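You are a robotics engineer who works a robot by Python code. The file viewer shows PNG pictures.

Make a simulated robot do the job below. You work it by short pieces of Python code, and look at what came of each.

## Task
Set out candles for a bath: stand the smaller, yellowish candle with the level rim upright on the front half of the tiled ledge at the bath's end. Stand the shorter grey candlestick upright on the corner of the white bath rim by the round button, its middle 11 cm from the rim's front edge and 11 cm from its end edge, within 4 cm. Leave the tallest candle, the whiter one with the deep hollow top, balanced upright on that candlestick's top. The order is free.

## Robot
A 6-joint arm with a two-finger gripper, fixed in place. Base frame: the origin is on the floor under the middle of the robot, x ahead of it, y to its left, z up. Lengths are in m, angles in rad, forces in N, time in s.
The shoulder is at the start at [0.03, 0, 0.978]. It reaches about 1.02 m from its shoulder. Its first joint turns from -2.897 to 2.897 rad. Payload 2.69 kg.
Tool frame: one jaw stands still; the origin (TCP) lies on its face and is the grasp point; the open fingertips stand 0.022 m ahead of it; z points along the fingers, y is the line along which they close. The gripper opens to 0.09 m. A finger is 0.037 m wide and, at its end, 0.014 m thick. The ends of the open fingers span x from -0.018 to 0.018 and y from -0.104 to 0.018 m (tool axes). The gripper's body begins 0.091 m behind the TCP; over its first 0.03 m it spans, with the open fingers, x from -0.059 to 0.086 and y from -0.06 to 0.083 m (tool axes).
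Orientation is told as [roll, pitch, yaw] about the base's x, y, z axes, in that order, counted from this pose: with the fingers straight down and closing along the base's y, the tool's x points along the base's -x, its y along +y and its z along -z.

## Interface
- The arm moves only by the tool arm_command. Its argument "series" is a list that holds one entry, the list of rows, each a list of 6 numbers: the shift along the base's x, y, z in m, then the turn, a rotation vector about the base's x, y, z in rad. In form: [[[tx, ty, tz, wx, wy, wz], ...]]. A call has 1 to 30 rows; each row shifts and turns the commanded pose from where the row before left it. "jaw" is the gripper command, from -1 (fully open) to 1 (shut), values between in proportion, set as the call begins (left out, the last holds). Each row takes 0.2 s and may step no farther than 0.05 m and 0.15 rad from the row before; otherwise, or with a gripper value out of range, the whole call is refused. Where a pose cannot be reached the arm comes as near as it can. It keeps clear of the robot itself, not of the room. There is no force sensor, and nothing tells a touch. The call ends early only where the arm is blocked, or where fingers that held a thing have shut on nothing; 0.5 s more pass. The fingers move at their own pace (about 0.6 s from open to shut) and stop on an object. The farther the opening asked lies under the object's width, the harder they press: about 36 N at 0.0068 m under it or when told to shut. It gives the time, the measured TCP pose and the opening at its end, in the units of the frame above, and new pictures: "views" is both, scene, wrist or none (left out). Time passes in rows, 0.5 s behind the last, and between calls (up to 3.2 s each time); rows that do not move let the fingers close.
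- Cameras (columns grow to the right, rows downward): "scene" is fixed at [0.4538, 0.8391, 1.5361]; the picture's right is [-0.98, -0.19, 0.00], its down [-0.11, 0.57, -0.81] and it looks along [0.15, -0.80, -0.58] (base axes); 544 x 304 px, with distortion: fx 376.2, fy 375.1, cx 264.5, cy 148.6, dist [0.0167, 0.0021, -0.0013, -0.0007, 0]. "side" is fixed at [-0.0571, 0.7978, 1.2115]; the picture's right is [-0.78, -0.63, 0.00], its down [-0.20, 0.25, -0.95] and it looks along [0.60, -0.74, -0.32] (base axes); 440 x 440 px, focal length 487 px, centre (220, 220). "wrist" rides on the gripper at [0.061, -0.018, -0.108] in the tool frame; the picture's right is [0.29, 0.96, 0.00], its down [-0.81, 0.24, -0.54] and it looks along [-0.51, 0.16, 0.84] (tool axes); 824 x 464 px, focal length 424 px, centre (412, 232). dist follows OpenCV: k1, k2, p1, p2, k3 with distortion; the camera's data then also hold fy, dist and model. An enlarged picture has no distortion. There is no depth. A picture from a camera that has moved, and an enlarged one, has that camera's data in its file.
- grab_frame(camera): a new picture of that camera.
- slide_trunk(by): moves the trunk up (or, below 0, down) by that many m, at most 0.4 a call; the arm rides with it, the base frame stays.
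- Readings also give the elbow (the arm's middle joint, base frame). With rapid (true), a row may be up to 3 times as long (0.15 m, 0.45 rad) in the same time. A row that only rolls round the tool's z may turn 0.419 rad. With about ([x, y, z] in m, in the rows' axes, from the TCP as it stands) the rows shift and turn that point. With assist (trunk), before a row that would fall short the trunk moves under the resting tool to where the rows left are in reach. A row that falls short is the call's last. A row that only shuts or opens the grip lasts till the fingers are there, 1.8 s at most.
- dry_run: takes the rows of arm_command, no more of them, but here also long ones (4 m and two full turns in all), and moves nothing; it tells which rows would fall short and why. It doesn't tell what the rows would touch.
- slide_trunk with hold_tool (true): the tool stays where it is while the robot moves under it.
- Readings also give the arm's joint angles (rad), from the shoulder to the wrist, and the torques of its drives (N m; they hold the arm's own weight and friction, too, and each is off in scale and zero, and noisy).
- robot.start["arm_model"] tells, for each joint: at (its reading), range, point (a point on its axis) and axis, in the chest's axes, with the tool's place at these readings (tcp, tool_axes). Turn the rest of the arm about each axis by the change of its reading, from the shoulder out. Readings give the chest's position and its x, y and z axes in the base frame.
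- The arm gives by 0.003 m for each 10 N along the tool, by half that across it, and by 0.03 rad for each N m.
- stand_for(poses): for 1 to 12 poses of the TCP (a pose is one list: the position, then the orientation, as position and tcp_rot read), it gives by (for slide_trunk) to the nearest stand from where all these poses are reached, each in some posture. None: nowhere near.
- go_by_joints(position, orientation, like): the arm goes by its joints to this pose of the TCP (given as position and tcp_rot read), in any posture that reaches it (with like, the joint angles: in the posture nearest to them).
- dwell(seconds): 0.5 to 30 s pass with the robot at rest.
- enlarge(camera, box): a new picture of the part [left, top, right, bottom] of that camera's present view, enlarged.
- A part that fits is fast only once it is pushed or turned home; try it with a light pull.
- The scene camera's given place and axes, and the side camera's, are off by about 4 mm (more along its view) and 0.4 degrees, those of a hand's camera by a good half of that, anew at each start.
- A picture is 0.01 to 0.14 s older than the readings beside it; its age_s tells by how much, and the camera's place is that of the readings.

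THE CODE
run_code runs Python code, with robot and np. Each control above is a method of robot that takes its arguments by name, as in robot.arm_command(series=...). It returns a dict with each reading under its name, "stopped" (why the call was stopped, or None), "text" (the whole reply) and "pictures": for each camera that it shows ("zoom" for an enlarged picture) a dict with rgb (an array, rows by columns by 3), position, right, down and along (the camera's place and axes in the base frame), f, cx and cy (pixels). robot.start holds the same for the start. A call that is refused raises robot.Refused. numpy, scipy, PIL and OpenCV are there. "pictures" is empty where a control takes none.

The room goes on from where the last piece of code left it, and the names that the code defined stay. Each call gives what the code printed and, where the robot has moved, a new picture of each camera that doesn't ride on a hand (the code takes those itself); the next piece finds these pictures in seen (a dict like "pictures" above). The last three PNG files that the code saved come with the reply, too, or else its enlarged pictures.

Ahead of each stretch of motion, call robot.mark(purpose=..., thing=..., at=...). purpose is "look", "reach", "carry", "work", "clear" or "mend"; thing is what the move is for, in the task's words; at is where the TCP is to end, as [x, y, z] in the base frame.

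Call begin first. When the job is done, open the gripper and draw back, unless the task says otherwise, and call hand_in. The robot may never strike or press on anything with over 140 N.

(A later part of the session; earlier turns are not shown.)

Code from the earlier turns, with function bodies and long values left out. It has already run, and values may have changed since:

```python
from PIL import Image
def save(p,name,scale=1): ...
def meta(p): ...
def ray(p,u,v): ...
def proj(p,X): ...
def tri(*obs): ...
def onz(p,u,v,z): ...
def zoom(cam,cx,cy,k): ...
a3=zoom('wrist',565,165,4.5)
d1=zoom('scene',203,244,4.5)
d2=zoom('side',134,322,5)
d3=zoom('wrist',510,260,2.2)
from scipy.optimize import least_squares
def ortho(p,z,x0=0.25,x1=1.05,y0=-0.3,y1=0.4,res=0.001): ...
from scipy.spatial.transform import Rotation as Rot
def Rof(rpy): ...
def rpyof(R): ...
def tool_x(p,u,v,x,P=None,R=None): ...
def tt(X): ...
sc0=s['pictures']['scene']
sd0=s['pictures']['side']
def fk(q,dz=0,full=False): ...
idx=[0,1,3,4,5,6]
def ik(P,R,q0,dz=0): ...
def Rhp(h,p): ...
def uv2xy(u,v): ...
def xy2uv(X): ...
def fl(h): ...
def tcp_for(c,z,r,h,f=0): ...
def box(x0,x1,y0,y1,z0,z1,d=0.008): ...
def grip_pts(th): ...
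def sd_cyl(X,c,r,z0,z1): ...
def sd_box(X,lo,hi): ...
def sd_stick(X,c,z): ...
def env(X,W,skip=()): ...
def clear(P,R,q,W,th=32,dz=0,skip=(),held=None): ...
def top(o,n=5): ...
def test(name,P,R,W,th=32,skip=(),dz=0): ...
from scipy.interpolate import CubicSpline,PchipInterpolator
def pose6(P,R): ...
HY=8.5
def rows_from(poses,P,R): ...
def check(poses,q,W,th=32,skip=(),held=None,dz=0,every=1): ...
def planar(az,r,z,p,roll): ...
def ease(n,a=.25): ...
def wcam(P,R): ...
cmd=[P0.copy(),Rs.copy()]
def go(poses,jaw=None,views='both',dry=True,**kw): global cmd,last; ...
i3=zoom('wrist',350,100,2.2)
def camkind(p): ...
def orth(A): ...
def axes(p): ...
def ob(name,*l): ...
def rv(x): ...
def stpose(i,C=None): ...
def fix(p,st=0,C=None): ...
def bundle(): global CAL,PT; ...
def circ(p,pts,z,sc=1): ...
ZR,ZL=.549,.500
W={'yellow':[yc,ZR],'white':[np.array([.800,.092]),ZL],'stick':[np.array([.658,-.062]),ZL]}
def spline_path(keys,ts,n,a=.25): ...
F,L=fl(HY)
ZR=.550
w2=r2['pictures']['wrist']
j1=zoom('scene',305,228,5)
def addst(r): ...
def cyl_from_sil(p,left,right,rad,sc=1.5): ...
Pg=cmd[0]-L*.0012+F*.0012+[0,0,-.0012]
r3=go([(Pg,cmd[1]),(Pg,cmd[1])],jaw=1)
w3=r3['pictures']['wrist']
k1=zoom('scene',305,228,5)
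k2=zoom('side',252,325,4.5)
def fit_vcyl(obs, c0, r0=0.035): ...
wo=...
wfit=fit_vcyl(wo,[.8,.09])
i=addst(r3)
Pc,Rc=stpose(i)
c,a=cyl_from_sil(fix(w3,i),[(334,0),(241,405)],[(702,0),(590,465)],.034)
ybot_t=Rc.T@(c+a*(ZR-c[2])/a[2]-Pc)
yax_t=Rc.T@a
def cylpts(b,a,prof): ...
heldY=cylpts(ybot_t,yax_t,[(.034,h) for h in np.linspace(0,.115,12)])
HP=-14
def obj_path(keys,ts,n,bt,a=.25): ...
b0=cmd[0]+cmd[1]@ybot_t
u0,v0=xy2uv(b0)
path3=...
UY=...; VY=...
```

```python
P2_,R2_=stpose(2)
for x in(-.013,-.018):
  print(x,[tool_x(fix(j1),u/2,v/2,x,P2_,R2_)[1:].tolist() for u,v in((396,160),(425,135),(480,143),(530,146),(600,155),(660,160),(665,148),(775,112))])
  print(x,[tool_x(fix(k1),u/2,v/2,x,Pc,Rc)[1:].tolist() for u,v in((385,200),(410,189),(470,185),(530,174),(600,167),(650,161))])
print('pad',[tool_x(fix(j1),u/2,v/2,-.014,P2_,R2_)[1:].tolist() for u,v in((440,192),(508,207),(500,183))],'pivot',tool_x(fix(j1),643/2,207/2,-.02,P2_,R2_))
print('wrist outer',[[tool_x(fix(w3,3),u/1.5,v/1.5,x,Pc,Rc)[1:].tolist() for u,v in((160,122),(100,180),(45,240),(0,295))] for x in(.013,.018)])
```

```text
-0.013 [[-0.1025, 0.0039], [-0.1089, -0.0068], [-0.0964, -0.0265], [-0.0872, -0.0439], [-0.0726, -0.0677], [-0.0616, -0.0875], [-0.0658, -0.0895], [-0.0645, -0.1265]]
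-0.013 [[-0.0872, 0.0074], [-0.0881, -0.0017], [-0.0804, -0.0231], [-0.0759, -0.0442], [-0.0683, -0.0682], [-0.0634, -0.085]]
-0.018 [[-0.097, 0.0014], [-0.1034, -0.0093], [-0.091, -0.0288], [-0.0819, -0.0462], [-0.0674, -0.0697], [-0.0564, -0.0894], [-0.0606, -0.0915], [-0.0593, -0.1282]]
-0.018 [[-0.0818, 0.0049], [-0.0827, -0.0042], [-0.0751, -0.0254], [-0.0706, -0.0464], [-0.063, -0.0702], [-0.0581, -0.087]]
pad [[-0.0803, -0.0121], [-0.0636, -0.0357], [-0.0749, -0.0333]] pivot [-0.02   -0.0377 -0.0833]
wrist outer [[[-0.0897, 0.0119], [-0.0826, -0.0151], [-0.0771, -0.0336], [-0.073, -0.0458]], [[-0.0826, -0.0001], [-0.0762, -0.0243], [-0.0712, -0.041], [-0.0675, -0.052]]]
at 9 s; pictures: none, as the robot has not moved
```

```python
def grip_pts(th):
    th=np.radians(th)
    m=np.vstack([box(-.02,.02,.004,.02,0,.092,.005),box(-.02,.02,.004,.012,.092,.103,.005),box(-.014,.014,-.002,.006,.053,.082,.004)])
    mv=np.stack([m[:,0],-.040-m[:,2]*np.sin(th)-m[:,1]*np.cos(th),-.083+m[:,2]*np.cos(th)-m[:,1]*np.sin(th)],1)
    return {'fixed':np.vstack([box(-.0185,.0185,0,.018,-.03,.022,.005),box(-.0185,.0185,0,.026,-.091,-.03)]),'moving':mv,
     'body':box(-.059,.04,-.065,.042,-.17,-.091,.012),'cam':box(.05,.09,-.04,0,-.15,-.114),'cam2':box(.05,.078,-.04,0,-.114,-.1),'bulge':np.vstack([box(-.075,.01,.02,.10,-.16,-.1,.012),box(-.04,.02,.03,.125,-.2,-.13,.012)])}
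UY,VY,HP=.738,-.466,-16
path3=obj_path([[u0,v0,b0[2],HY,30],[u0+.012,v0,ZR+.03,HY,30],[.50,-.348,ZR+.045,3,30],[.66,-.366,ZR+.045,-9,30],[.728,-.425,ZR+.038,-15,30],[UY,VY+.002,ZR+.012,HP,30],[UY,VY,ZL+.015,HP,30]],[0,.08,.27,.58,.76,.87,1],18,ybot_t,.2)
check(path3,r3['joint angles'],W,19,('yellow',),heldY,every=2)
robot.mark(purpose='carry',thing='smaller yellowish candle',at=[float(x) for x in path3[-1][0]-[0,0,.015]])
r4=go(path3)
w4=r4['pictures']['wrist'];save(w4,'w.png',1.5)
def zat(cam,X,k): u,v=proj({'scene':sc0,'side':sd0}[cam],X)[0];return zoom(cam,u,v,k)
X=np.r_[uv2xy(UY-.03,VY),.58]
l1=zat('scene',X,4.5);l2=zat('side',X,3.5)
save(l1,'a1.png',2);save(l2,'a2.png',2)
```

```text
0 [0.519 0.07  0.641] [-0.14  1.1   2.39 -0.01 -1.4  -0.  ] 0.0 [('held-rim', 0.005), ('held-ledge', 0.055), ('held-stick', 0.06)]
2 [0.53  0.081 0.669] [-0.17  1.01  2.4   0.02 -1.32  0.01] 0.0 [('held-rim', 0.032), ('held-stick', 0.078), ('held-ledge', 0.082)]
4 [0.573 0.126 0.68 ] [-0.32  0.97  2.28  0.23 -1.15  0.03] 0.0 [('held-rim', 0.044), ('moving-stick', 0.089), ('held-ledge', 0.094)]
6 [0.625 0.175 0.681] [-0.42  0.98  2.08  0.46 -0.98 -0.04] 0.0 [('held-rim', 0.044), ('held-ledge', 0.094), ('held-white', 0.1)]
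8 [0.686 0.221 0.681] [-0.49  1.04  1.82  0.73 -0.82 -0.21] 0.0 [('held-rim', 0.044), ('held-white', 0.072), ('moving-white', 0.083)]
10 [0.746 0.252 0.68 ] [-0.51  1.13  1.53  1.01 -0.73 -0.47] 0.0 [('held-rim', 0.044), ('moving-white', 0.062), ('held-white', 0.063)]
12 [0.816 0.248 0.673] [-0.47  1.26  1.21  1.25 -0.66 -0.74] 0.0 [('moving-white', 0.036), ('held-rim', 0.037), ('held-white', 0.051)]
14 [0.849 0.228 0.639] [-0.43  1.39  1.03  1.29 -0.63 -0.83] 0.0 [('moving-white', 0.018), ('held-rim', 0.019), ('held-white', 0.041)]
16 [0.85  0.227 0.607] [-0.43  1.46  0.96  1.29 -0.63 -0.82] 0.0 [('moving-white', 0.017), ('held-rim', 0.02), ('held-ledge', 0.021)]
17 [0.85  0.227 0.601] [-0.43  1.48  0.94  1.29 -0.63 -0.82] 0.0 [('held-ledge', 0.014), ('moving-white', 0.017), ('held-rim', 0.02)]
t: 10.6
position: [0.6469, 0.1962, 0.6819]
tcp_rot: [-0.003, -1.047, -0.046]
grip_width: 0.0057
joint angles: [-0.464, 0.991, 0.0, 1.998, 0.565, -0.918, -0.094]
joint torques: [1.25, -29.36, -0.22, -4.53, 0.01, -1.63, 0.03]
elbow: [0.3543, 0.1609, 1.1665]
joints allow a turn about the tool's z of: [2.967, -2.793]
trunk travel left (down, up): [-0.047, 0.493]
chest position: [0.0034, 0.0017, 0.9775]
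chest axes: [[1.0, -0.0001, -0.0034], [0.0001, 1.0, -0.0018], [0.0034, 0.0018, 1.0]]
stopped in row 8: the held thing left the tool; the commanded pose is now the measured one
stopped stopped in row 8: the held thing left the tool; the commanded pose is now the measured one err [-0.2028 -0.0312  0.0808] [-0.0015  0.0004  0.2307]
at 11 s; pictures: scene, side, w.png, a1.png, a2.png
```

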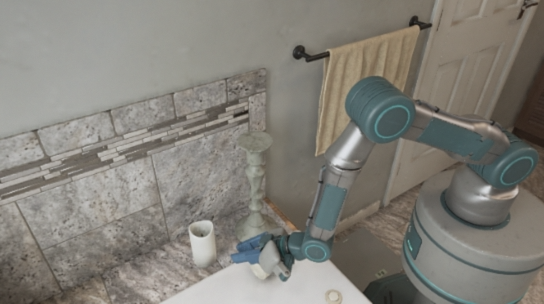

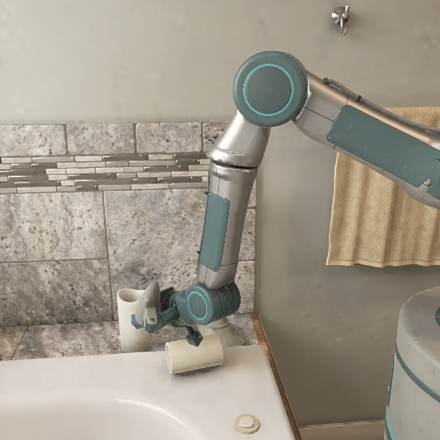

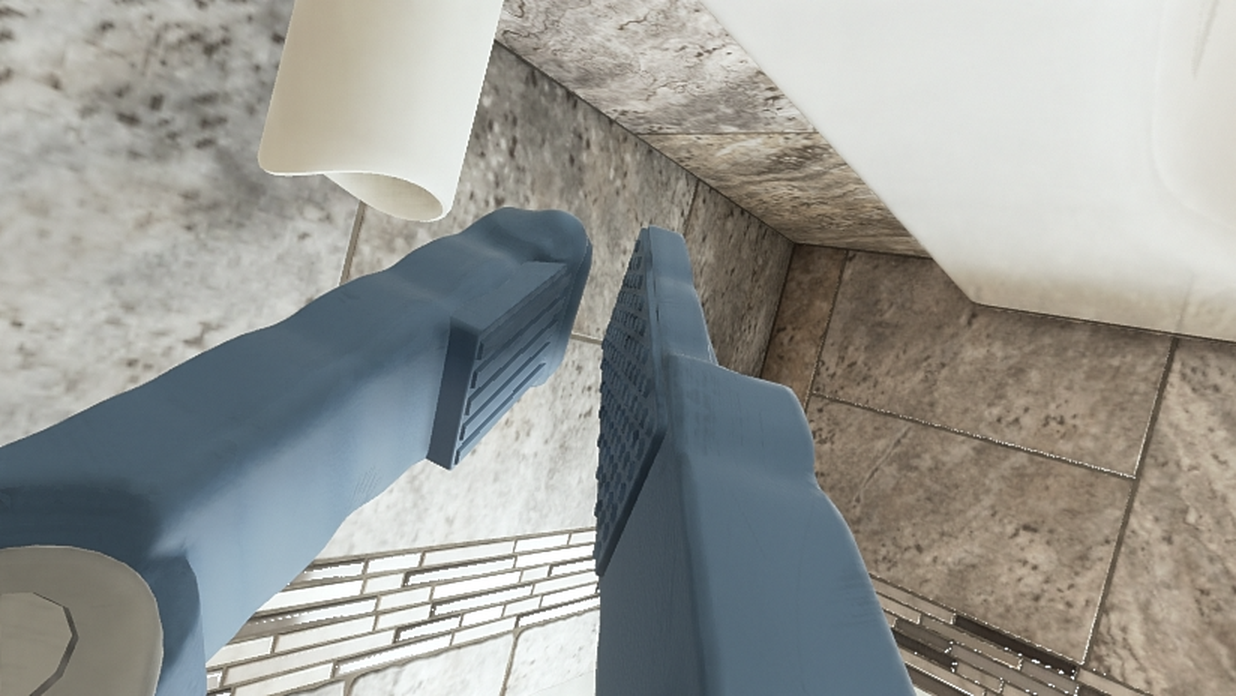

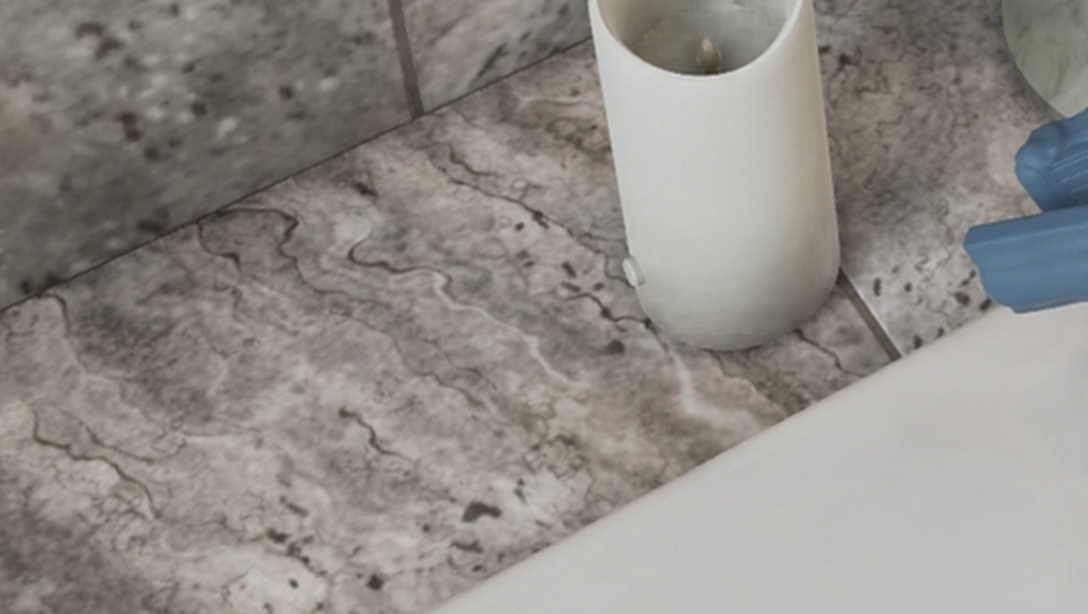

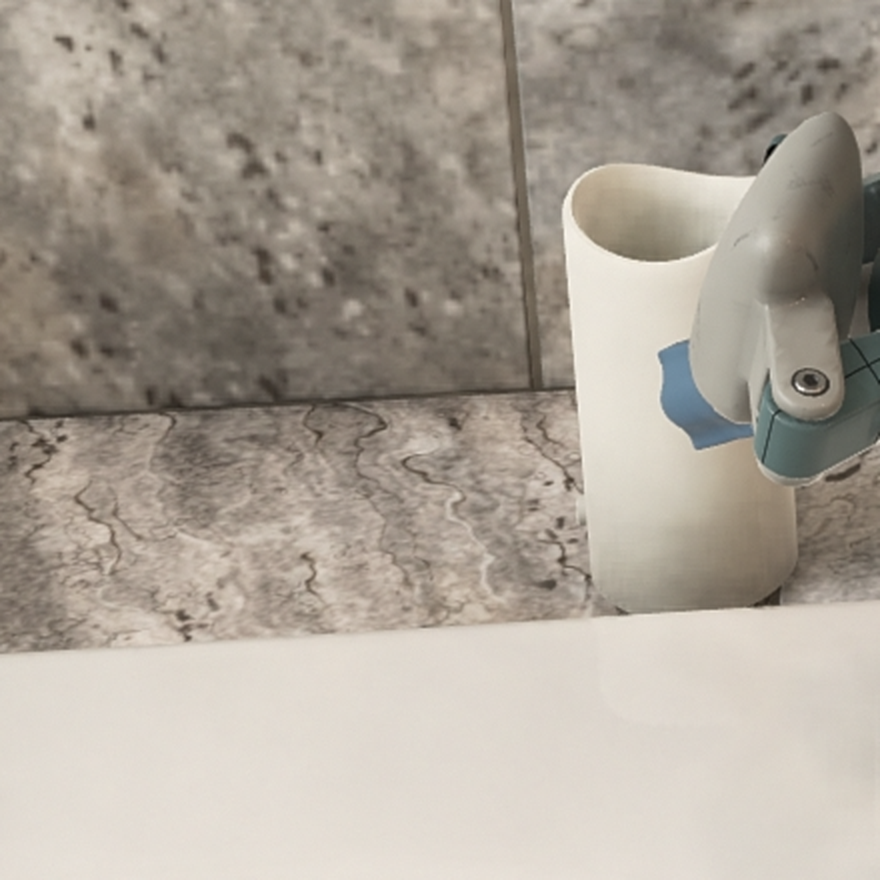

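```python
cmd=[np.array(r4['position']),Rof(r4['tcp_rot'])]
g=robot.grab_frame(camera='side');print(g['text'],g.get('t'))
save(g['pictures']['side'],'a1.png',2)
m2=zoom('side',195,350,3.5);save(m2,'a2.png',2)
m1=zoom('scene',265,255,3);save(m1,'a3.png',2)
```

```text
taken None
at 11 s; pictures: a1.png, a2.png, a3.png
```

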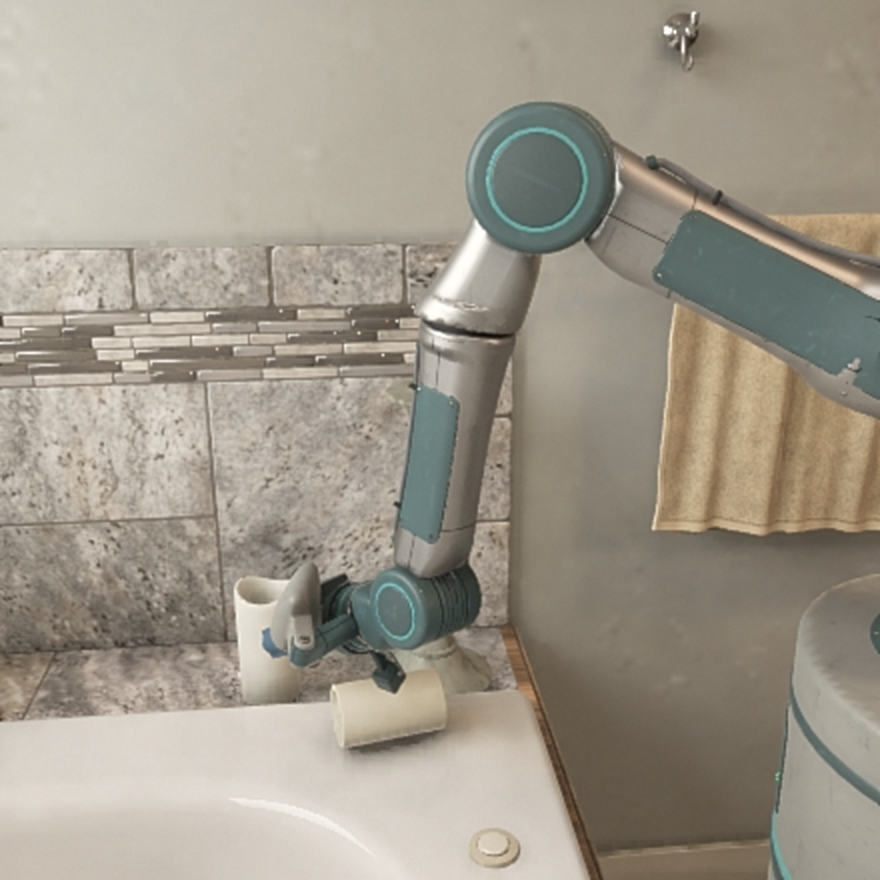

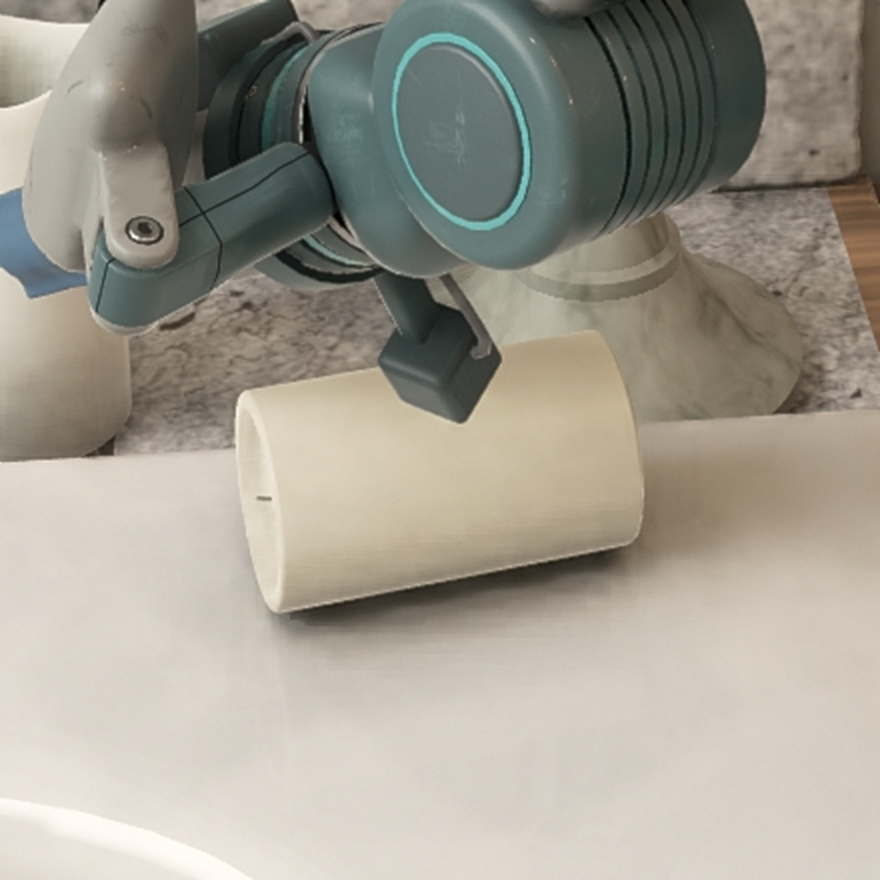

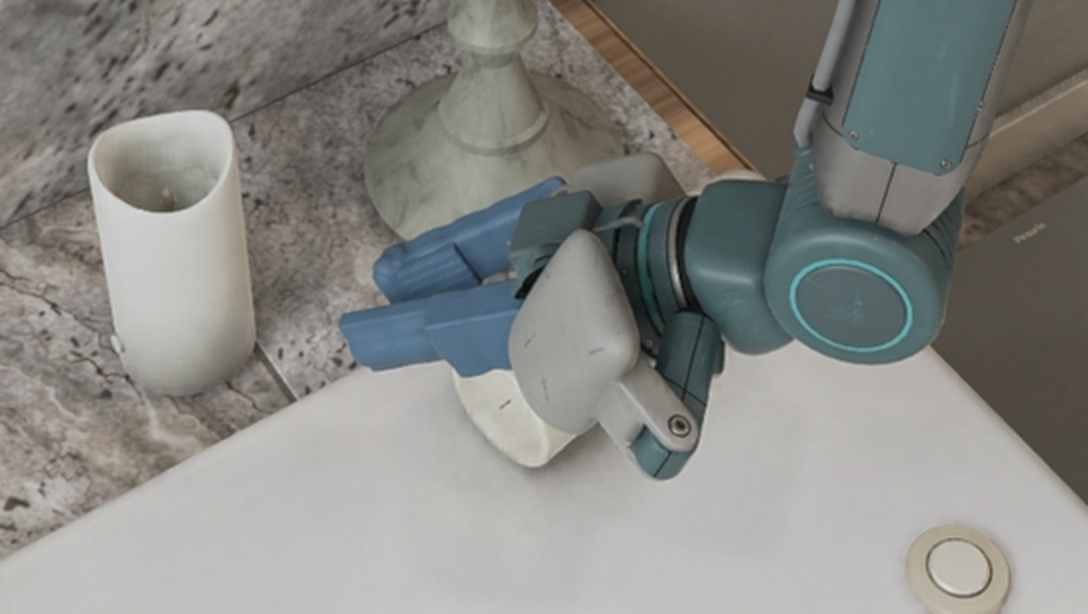

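```python
n3=zoom('wrist',350,230,2);save(n3,'a1.png',1.5)
n1=zat('scene',cmd[0]-cmd[1][:,2]*.035,6);save(n1,'a2.png',2)
im=Image.new('RGB',(1500,1160))
for j,w in enumerate((w2,w3)):
    im.paste(Image.fromarray(w['rgb']).crop((0 if j==0 else 60,30,187 if j==0 else 247,320)).resize((748,1160),Image.BICUBIC).point(lambda v:min(255,int(255*(v/255)**.6))),(750*j,0))
im.save('a3.png')
```

```text
at 11 s; pictures: a1.png, a2.png, a3.png
```

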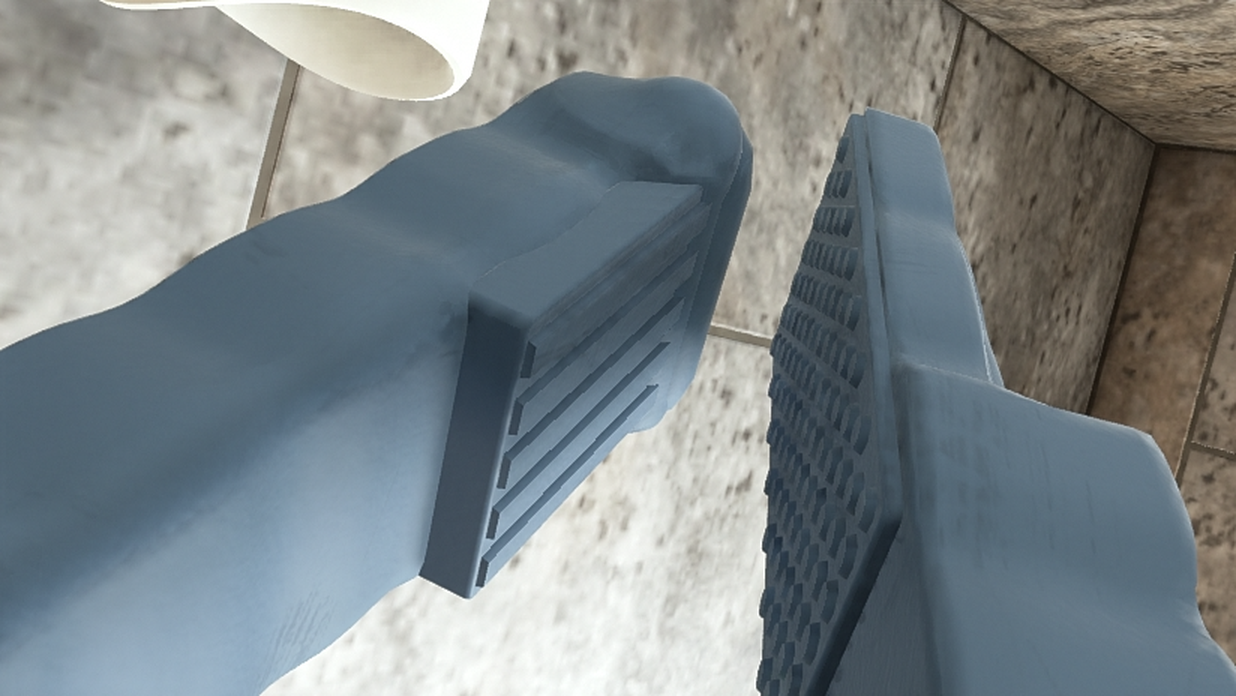

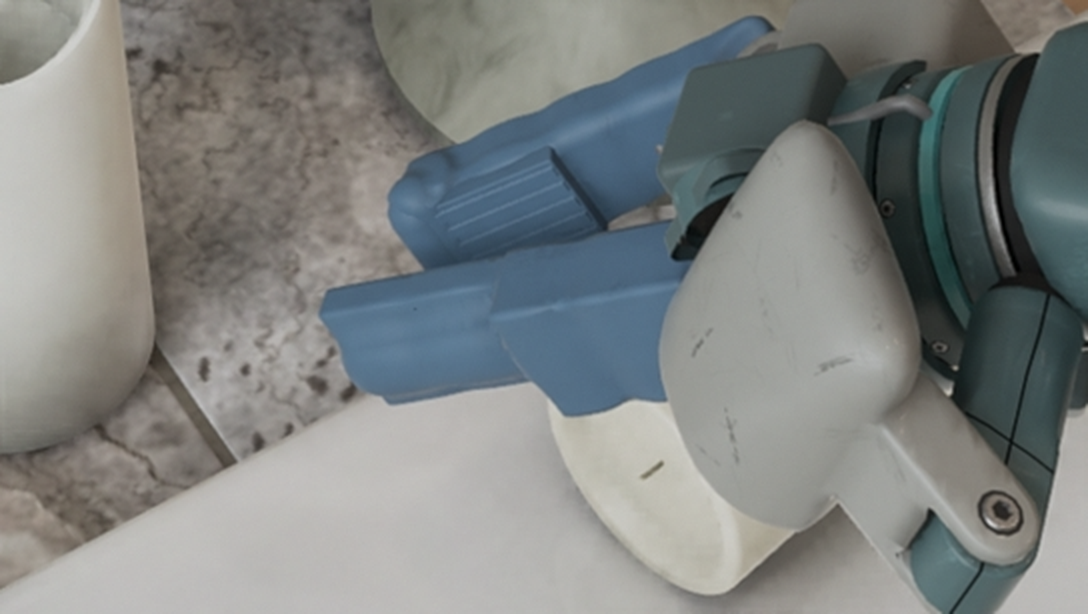

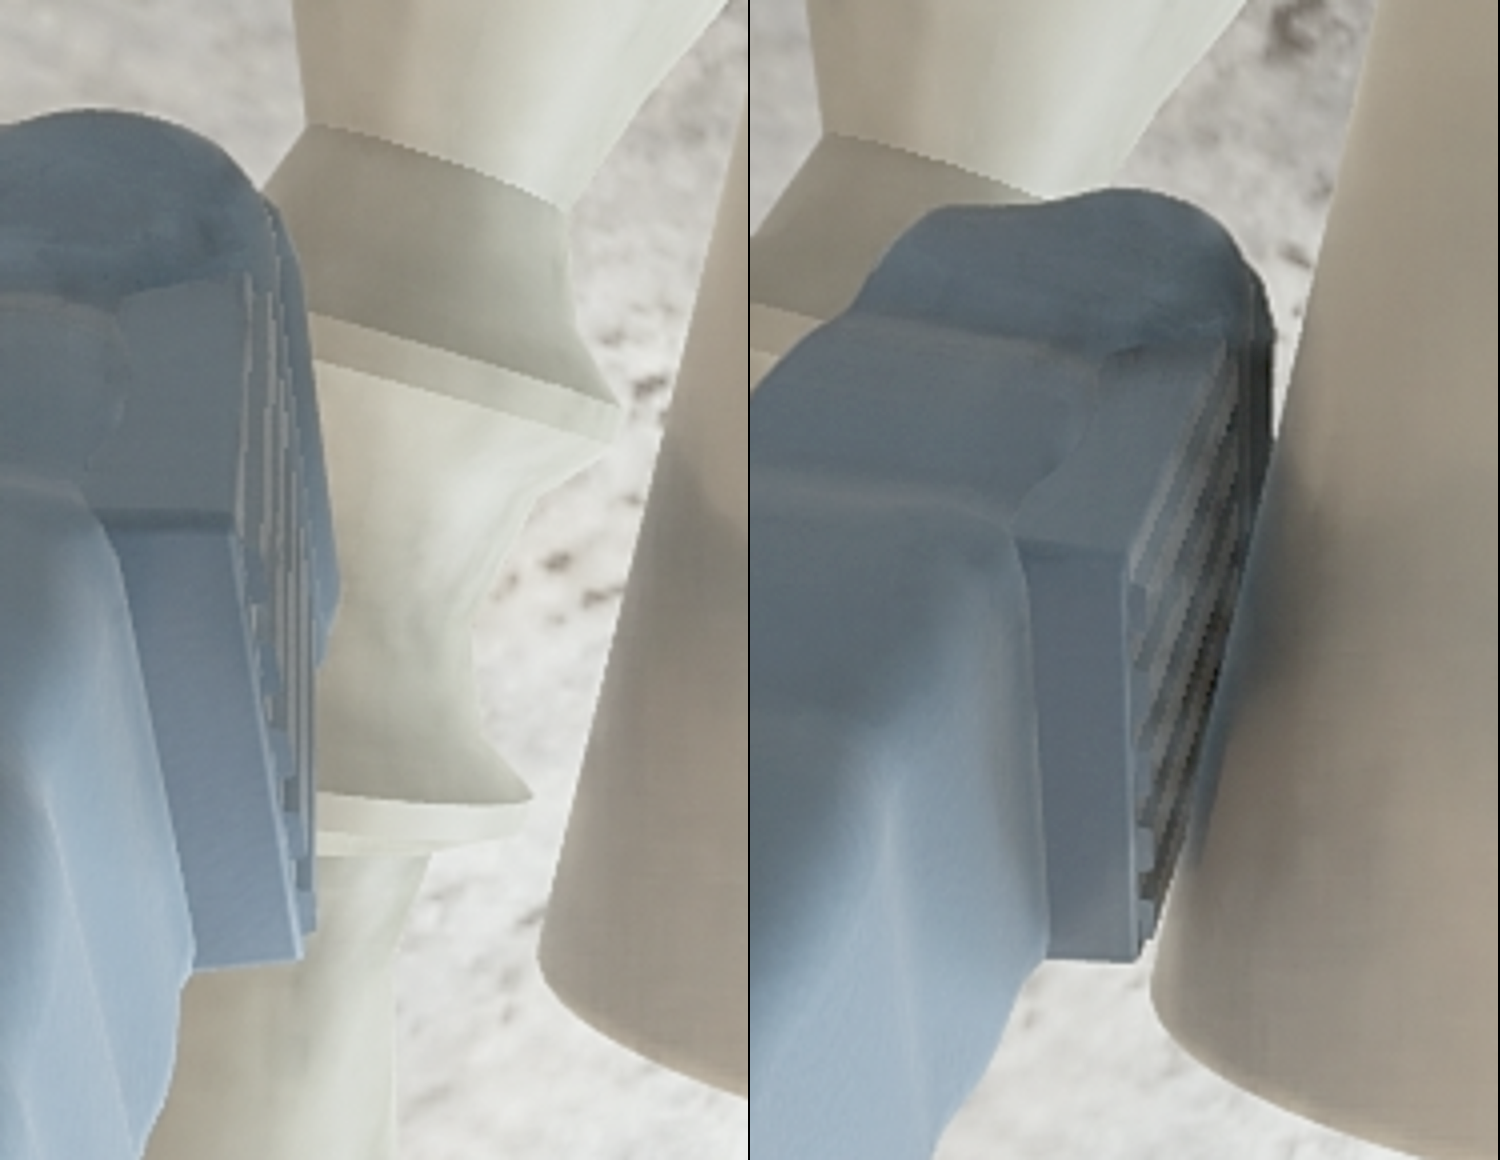

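```python
i4=addst(r4)
def padfit(p,st,tn,rn,rf):
    P,R=stpose(st);pp=fix(p,st)
    def tx(uv,x):
        o,d=ray(pp,*uv);o=R.T@(o-P);d=R.T@d;return (o+d*(x-o[0])/d[0])[1:]
    r=least_squares(lambda a:tx(rn,a[0])-tx(rf,-a[0]),[.013]);w=r.x[0]
    A=tx(rn,w);B=tx(tn,w);d=B-A
    print('w',round(w,4),'res',r.fun.round(4),'root',A.round(4),'tip',B.round(4),'len',np.linalg.norm(d).round(4),'ang',np.degrees(np.arctan2(-d[0],d[1])).round(1));return A,B
cv=lambda u,v,j:((u-750*j)/4+60*j,v/4+30)
pA=padfit(w2,2,cv(243,280,0),cv(234,528,0),cv(302,957,0))
pB=padfit(w3,3,cv(1226,342,1),cv(1129,554,1),cv(1138,961,1))
pC=padfit(n3,4,(702/1.5,186/1.5),(528/1.5,328/1.5),(470/1.5,598/1.5))
r=least_squares(lambda a:[np.linalg.norm(p[k]-a[:2])-a[2+k] for p in(pA,pB,pC) for k in(0,1)],[-.04,-.083,.053,.082]);print(r.x,r.fun.round(4))
print('wick tip',tri((fix(n1),641/2,479/2),(fix(m2),257/2,498/2)),'wick base',tri((fix(n1),662/2,463/2),(fix(m2),272/2,498/2)))
print(onz(fix(n1),662/2,463/2,ZR+.034))
# lying axis from side silhouettes
pm=fix(m2)
def f(a):
    c=np.array([a[0],a[1],ZR+.034]);d=fl(a[2])[0];out=[]
    for u,v in((255,389),(370,368),(590,331),(290,610),(450,579),(630,544)):
        o,e=ray(pm,u/2,v/2);n=np.cross(d,e);n/=np.linalg.norm(n);out.append(abs((c-o)@n)-.034)
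    out+=list((proj(fix(n1),c+d*.0508)[0]-[662/2,463/2])/2000)
    return out
r=least_squares(f,[.58,.1,50],x_scale=[.001,.001,1]);print(r.x,xy2uv(r.x),np.round(r.fun,4));YL=r.x
```

```text
w 0.0132 res [-0. -0.] root [-0.0731 -0.0323] tip [-0.0892 -0.0067] len 0.0302 ang 32.1
w 0.0136 res [0.0001 0.    ] root [-0.0586 -0.0267] tip [-0.0664  0.0015] len 0.0293 ang 15.4
w 0.0132 res [-0. -0.] root [-0.0238 -0.0311] tip [-0.0134 -0.0015] len 0.0314 ang -19.3
[-0.04655597 -0.08362528  0.0577477   0.08800731] [ 0.0001 -0.      0.0004 -0.0006 -0.0005  0.0006]
wick tip (array([0.6075, 0.1624, 0.5858]), [0.0001, 0.0001]) wick base (array([0.6034, 0.1587, 0.5865]), [0.001, 0.001])
[0.603636   0.15567345 0.584     ]
[ 0.57613645  0.11290462 56.94713144] [ 0.48722561 -0.32755437] [-0.0003 -0.     -0.0006 -0.0005 -0.0004 -0.0003 -0.0002 -0.0002]
at 11 s; pictures: none, as the robot has not moved
```

```python
PIV=np.array([-.0466,-.0836])
def rot2(v,a): # open by angle a (deg)
    a=np.radians(a);return np.array([v[0]*np.cos(a)-v[1]*np.sin(a),v[0]*np.sin(a)+v[1]*np.cos(a)])
def pad(th):  # th: pad angle; ridge tops
    n=np.array([np.cos(np.radians(th)),np.sin(np.radians(th))])*.001
    return PIV+rot2(pA[0]-PIV,th-32.1)+n,PIV+rot2(pA[1]-PIV,th-32.1)+n
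def opening(th): return -pad(th)[1][0]+.0012
def gap(th,f,p,r):
    A,B=pad(th);S=np.linspace(A,B,60);p=np.radians(p)
    return min(np.hypot(S[:,0]+r,S[:,1]*np.cos(p)-x*np.sin(p)-f).min()-r for x in(-.0134,.0134))
from scipy.optimize import brentq
def touch(f,p,r):
    th=brentq(lambda t:gap(t,f,p,r),0,45);return round(th,1),round(opening(th),4)
print(opening(32.1),opening(15.9),'failed grip',touch(.0108,30,.034))
for f in(-.012,-.008,-.004,0,.005,.01):print(f,touch(f,10,.034),touch(f,0,.0377))
for f in(-.012,-.016,-.02,-.024):print('deep',f,touch(f,36,.034))
def grip_pts(th):
    t=np.radians(th-4)
    m=np.vstack([box(-.02,.02,.001,.018,0,.092,.005),box(-.02,.02,-.002,.012,.092,.103,.005),box(-.014,.014,-.005,.002,.058,.088,.004)])
    mv=np.stack([m[:,0],PIV[0]-m[:,2]*np.sin(t)-m[:,1]*np.cos(t),PIV[1]+m[:,2]*np.cos(t)-m[:,1]*np.sin(t)],1)
    return {'fixed':np.vstack([box(-.0185,.0185,0,.018,-.03,.022,.005),box(-.0185,.0185,0,.026,-.091,-.03)]),'moving':mv,
     'body':box(-.059,.04,-.065,.042,-.17,-.091,.012),'cam':box(.05,.09,-.04,0,-.15,-.114),'cam2':box(.05,.078,-.04,0,-.114,-.1),'bulge':np.vstack([box(-.075,.01,.02,.10,-.16,-.1,.012),box(-.04,.02,.03,.125,-.2,-.13,.012)])}
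HL=YL[2];FL,LL=fl(HL);cL=np.array([YL[0],YL[1],ZR+.034]);baseL=cL-FL*.0575
PREL=10;HG=.083
Pgl=baseL+FL*HG+LL*.0345+[0,0,-.006];Rgl=Rhp(HL,90+PREL)
edge=baseL-[0,0,.034]
Wn={k:v for k,v in W.items() if k!='yellow'};Wn['stick']=[np.array([.6585,-.0625]),ZL]
def pivot_path(P,R,n,lift=.003):
    out=[]
    for t in ease(n,.15):
        Q=rv(-LL*np.pi/2*t);out.append((edge+Q@(P-edge)+[0,0,lift*min(1,4*t)],Q@R))
    return out
pp=pivot_path(Pgl,Rgl,14)
for q in([-.3,.8,0,1.8,-2.6,-1.2,2.4],[-.3,.8,0,1.8,.2,1.2,-.7]):
    check([(Pgl,Rgl)]+pp,q,Wn,20,every=2)
```

```text
0.0895524030284116 0.06628262697828863 failed grip (18.8, np.float64(0.0706))
-0.012 (24.3, np.float64(0.0786)) (30.0, np.float64(0.0867))
-0.008 (22.7, np.float64(0.0764)) (28.1, np.float64(0.0841))
-0.004 (21.4, np.float64(0.0744)) (26.5, np.float64(0.0818))
0 (20.2, np.float64(0.0727)) (25.1, np.float64(0.0798))
0.005 (18.9, np.float64(0.0707)) (23.5, np.float64(0.0775))
0.01 (17.7, np.float64(0.069)) (22.1, np.float64(0.0755))
deep -0.012 (27.2, np.float64(0.0828))
deep -0.016 (27.5, np.float64(0.0831))
deep -0.02 (27.2, np.float64(0.0828))
deep -0.024 (26.5, np.float64(0.0818))
0 [0.561 0.153 0.578] [-0.24  1.06  1.71 -2.86 -0.42  2.14] 0.077 [('fixed-rim', 0.003), ('moving-rim', 0.009), ('fixed-ledge', 0.053)]
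2 [0.558 0.149 0.591] [-0.23  1.01  1.76 -2.86 -0.35  2.12] 0.0389 [('fixed-rim', 0.018), ('moving-rim', 0.024), ('fixed-ledge', 0.068)]
4 [0.552 0.138 0.611] [-0.19  0.93  1.9  -2.33 -0.22  1.55] 0.0 [('fixed-rim', 0.036), ('moving-rim', 0.041), ('fixed-ledge', 0.086)]
6 [0.542 0.124 0.626] [-0.07  0.91  2.04 -1.29 -0.4   0.41] 0.0 [('fixed-rim', 0.048), ('moving-rim', 0.052), ('fore-stick', 0.097)]
8 [0.531 0.107 0.636] [ 0.07  0.95  2.13 -1.12 -0.71  0.09] 0.0 [('fixed-rim', 0.057), ('moving-rim', 0.061), ('moving-stick', 0.092)]
10 [0.519 0.089 0.64 ] [ 0.2   1.05  2.15 -1.16 -1.02 -0.06] 0.0 [('fixed-rim', 0.063), ('moving-rim', 0.065), ('cam-rim', 0.077)]
12 [0.507 0.07  0.639] [ 0.32  1.2   2.1  -1.27 -1.3  -0.15] 0.0 [('cam-rim', 0.046), ('cam2-rim', 0.047), ('fixed-rim', 0.065)]
14 [0.501 0.06  0.636] [ 0.38  1.29  2.04 -1.34 -1.44 -0.19] 0.0 [('cam2-rim', 0.03), ('cam-rim', 0.033), ('body-rim', 0.062)]
0 [0.561 0.153 0.578] [-0.33  1.1   1.57 -0.19  0.62 -0.51] 0.0 [('fixed-rim', 0.003), ('moving-rim', 0.009), ('fixed-ledge', 0.053)]
2 [0.558 0.149 0.591] [-0.28  1.02  1.7  -0.05  0.44 -0.67] 0.0 [('fixed-rim', 0.018), ('moving-rim', 0.024), ('fixed-ledge', 0.068)]
4 [0.552 0.138 0.611] [-0.19  0.93  1.9   0.81  0.22 -1.6 ] 0.0 [('fixed-rim', 0.036), ('moving-rim', 0.041), ('fixed-ledge', 0.086)]
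6 [0.542 0.124 0.626] [-0.07  0.91  2.04  1.85  0.4  -2.73] 0.0 [('fixed-rim', 0.048), ('moving-rim', 0.052), ('fore-stick', 0.097)]
8 [0.531 0.107 0.636] [ 0.07  0.94  2.12  1.97  0.7  -3.  ] 0.0063 [('fixed-rim', 0.057), ('moving-rim', 0.061), ('moving-stick', 0.092)]
10 [0.519 0.089 0.64 ] [ 0.21  1.03  2.08  1.83  0.96 -3.  ] 0.0313 [('fixed-rim', 0.063), ('moving-rim', 0.065), ('cam-rim', 0.077)]
12 [0.507 0.07  0.639] [ 0.33  1.16  1.99  1.71  1.22 -3.  ] 0.0538 [('cam-rim', 0.046), ('cam2-rim', 0.047), ('fixed-rim', 0.065)]
14 [0.501 0.06  0.636] [ 0.38  1.25  1.91  1.65  1.37 -3.  ] 0.0641 [('cam2-rim', 0.03), ('cam-rim', 0.033), ('body-rim', 0.062)]
at 11 s; pictures: none, as the robot has not moved
```

```python
def radial(P): d=np.array([P[0]-.031,P[1],0]);return d/np.linalg.norm(d)
def planar_for(G,a,prel,f,lat=.034):
    # G: point on the candle's axis abeam of the TCP, a: candle's axis (base to top)
    P=G.copy()
    for _ in range(8):
        rd=radial(P)
        zf=lambda p:rd*np.cos(p)-np.array([0,0,1])*np.sin(p)
        p=brentq(lambda p:zf(p)@a+np.sin(np.radians(prel)),-.3,2.3) if a[2]<.5 else brentq(lambda p:zf(p)@a+np.sin(np.radians(prel)),-.5,1.5)
        z=zf(p);y=np.cross(a,z);y/=np.linalg.norm(y);x=np.cross(y,z);fw=np.cross(y,a)
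        P=G+y*lat-fw*f
    return P,np.stack([x,y,z],1)
def unplanar(P,R):
    rd=radial(P);az=np.degrees(np.arctan2(rd[1],rd[0]));p=np.degrees(np.arctan2(-R[2,2],R[:,2]@rd))
    e=Rot.from_matrix(Rhp(az,p).T@R).as_rotvec();return az,p,np.degrees(e[2])
PREL=4;HG=.080
Pgl,Rgl=planar_for(baseL+FL*HG,FL,PREL,-.007,.037);print(Pgl,unplanar(Pgl,Rgl))
az,pg,rg=unplanar(Pgl,Rgl)
def keypath(keys,ts,n,a=.2):
    # keys: x,y,z,heading offset from radial,pitch,roll
    sp=PchipInterpolator(ts,np.array(keys,float));out=[]
    for t in ease(n,a):
        k=sp(t);rd=radial(k[:3]);out.append((k[:3],Rhp(np.degrees(np.arctan2(rd[1],rd[0]))+k[3],k[4])@rv([0,0,np.radians(k[5])])))
    return out
rd=radial(cmd[0]);off=np.degrees(r4['tcp_rot'][2]-np.arctan2(rd[1],rd[0]))
Pab=Pgl-Rgl[:,2]*.07
path4=keypath([[*cmd[0],off,30,0],[.615,.178,.695,0,48,-8],[.58,.16,.68,0,78,rg*.75],[*Pab,0,pg,rg]],[0,.33,.72,1],14)
Wl=dict(Wn)
qe=check(path4+[(Pgl,Rgl)],r4['joint angles'],Wn,32)
def sd_lying(X):
    d=X-cL;t=d@FL;rr=np.linalg.norm(d-np.outer(t,FL),axis=1)-.034;b=np.abs(t)-.0575
    return np.hypot(np.maximum(rr,0),np.maximum(b,0))+np.minimum(np.maximum(rr,b),0)
print([min((round(sd_lying(v@R.T+P).min(),3),k) for k,v in grip_pts(32).items()) for P,R in path4+[(Pgl,Rgl)]])
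print(robot.dry_run(series=[rows_from(path4+[(Pgl,Rgl)],*cmd)])['text'])
```

```text
[0.55709828 0.15213741 0.57924751] (np.float64(16.128843080027874), np.float64(95.28872152392358), np.float64(-40.939244140484206))
0 [0.645 0.195 0.684] [-0.45  0.98  2.    0.51 -0.89 -0.09] 0.0 [('fixed-rim', 0.106), ('moving-white', 0.109), ('moving-rim', 0.112)]
1 [0.639 0.192 0.687] [-0.41  0.95  2.04  0.38 -0.84 -0.09] 0.0 [('moving-white', 0.108), ('fixed-rim', 0.109), ('moving-rim', 0.117)]
2 [0.632 0.187 0.691] [-0.35  0.9   2.07  0.2  -0.74 -0.09] 0.0 [('moving-white', 0.106), ('fixed-rim', 0.112), ('moving-stick', 0.112)]
3 [0.623 0.183 0.694] [-0.31  0.86  2.08  0.06 -0.62 -0.11] 0.0 [('moving-white', 0.106), ('moving-stick', 0.107), ('fixed-rim', 0.114)]
4 [0.615 0.178 0.695] [-0.29  0.82  2.08 -0.   -0.49 -0.14] 0.0 [('moving-stick', 0.104), ('moving-white', 0.108), ('fixed-rim', 0.115)]
5 [0.607 0.174 0.694] [-0.29  0.8   2.05 -0.   -0.34 -0.21] 0.0 [('moving-stick', 0.102), ('moving-white', 0.11), ('fixed-rim', 0.113)]
6 [0.599 0.169 0.691] [-0.29  0.78  2.01 -0.   -0.16 -0.3 ] 0.0 [('moving-stick', 0.101), ('moving-white', 0.11), ('fixed-rim', 0.111)]
7 [0.591 0.165 0.687] [-0.29  0.78  1.96  0.04  0.01 -0.45] 0.0 [('moving-stick', 0.101), ('moving-white', 0.106), ('fixed-rim', 0.108)]
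8 [0.584 0.162 0.683] [-0.28  0.8   1.9   0.    0.18 -0.5 ] 0.0 [('moving-white', 0.102), ('moving-stick', 0.103), ('fixed-rim', 0.105)]
9 [0.577 0.159 0.677] [-0.28  0.82  1.84  0.    0.32 -0.57] 0.0 [('moving-white', 0.099), ('fixed-rim', 0.102), ('moving-stick', 0.105)]
10 [0.572 0.157 0.669] [-0.28  0.85  1.78  0.    0.44 -0.63] 0.0 [('fixed-rim', 0.095), ('moving-white', 0.098), ('moving-stick', 0.107)]
11 [0.567 0.155 0.659] [-0.28  0.89  1.72  0.    0.55 -0.68] 0.0 [('fixed-rim', 0.087), ('moving-white', 0.099), ('moving-rim', 0.1)]
12 [0.564 0.154 0.652] [-0.28  0.92  1.68  0.    0.61 -0.7 ] 0.0 [('fixed-rim', 0.079), ('moving-rim', 0.088), ('moving-white', 0.1)]
13 [0.563 0.154 0.649] [-0.28  0.94  1.66  0.    0.64 -0.72] 0.0 [('fixed-rim', 0.076), ('moving-rim', 0.084), ('moving-white', 0.101)]
14 [0.557 0.152 0.579] [-0.28  1.07  1.63  0.    0.54 -0.72] 0.0 [('fixed-rim', 0.006), ('moving-rim', 0.014), ('fixed-ledge', 0.056)]
[(np.float64(0.063), 'moving'), (np.float64(0.064), 'fixed'), (np.float64(0.06), 'fixed'), (np.float64(0.055), 'fixed'), (np.float64(0.052), 'fixed'), (np.float64(0.048), 'fixed'), (np.float64(0.046), 'fixed'), (np.float64(0.044), 'fixed'), (np.float64(0.042), 'fixed'), (np.float64(0.039), 'fixed'), (np.float64(0.034), 'fixed'), (np.float64(0.027), 'fixed'), (np.float64(0.022), 'fixed'), (np.float64(0.02), 'fixed'), (np.float64(0.003), 'fixed')]
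every row is in reach
at 11 s; pictures: scene, side
```

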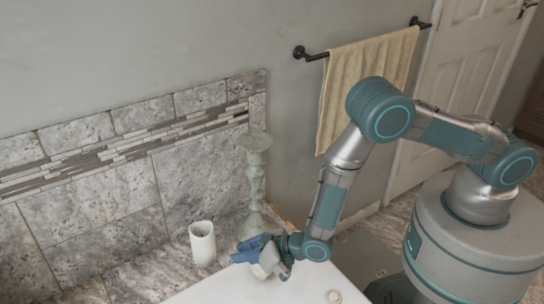

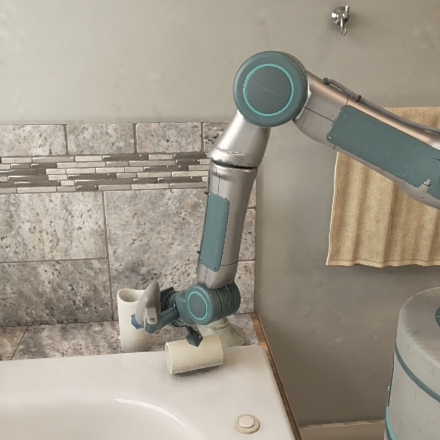

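```python
path4=keypath([[*cmd[0],off,30,0],[.615,.178,.695,0,48,-8],[.58,.16,.68,0,78,rg*.75],[*Pab,0,pg,rg]],[0,.33,.72,1],14,.15)
print(np.linalg.norm(np.array(rows_from(path4,*cmd))[:,3:],axis=1).round(3))
robot.mark(purpose='mend',thing='smaller yellowish candle',at=[float(x) for x in Pgl])
r5=go(path4,jaw=-1)
w5=r5['pictures']['wrist'];save(w5,'w.png',1.5)
o1=zat('scene',cL+[0,0,.03],4.5);o2=zat('side',cL+[0,0,.04],4)
save(o1,'a1.png',2);save(o2,'a2.png',2)
```

```text
[0.049 0.121 0.15  0.134 0.11  0.12  0.143 0.15  0.143 0.122 0.109 0.101
 0.075 0.028]
t: 13.8
position: [0.5637, 0.1537, 0.6487]
tcp_rot: [0.065, 0.071, 1.0]
grip_width: 0.0899
joint angles: [-0.279, 0.927, 0.0, 1.676, 0.005, 0.63, -0.721]
joint torques: [0.21, -29.97, -0.24, -6.89, 0.09, 0.12, 0.08]
elbow: [0.3652, 0.0986, 1.1892]
joints allow a turn about the tool's z of: [3.665, -2.269]
trunk travel left (down, up): [-0.047, 0.493]
chest position: [0.0037, 0.0013, 0.9782]
chest axes: [[1.0, 0.0, -0.0036], [0.0, 1.0, -0.001], [0.0036, 0.001, 1.0]]
stopped None err [ 0.0004 -0.0002 -0.0002] [0.0013 0.0044 0.0016]
at 14 s; pictures: scene, side, w.png, a1.png, a2.png
```

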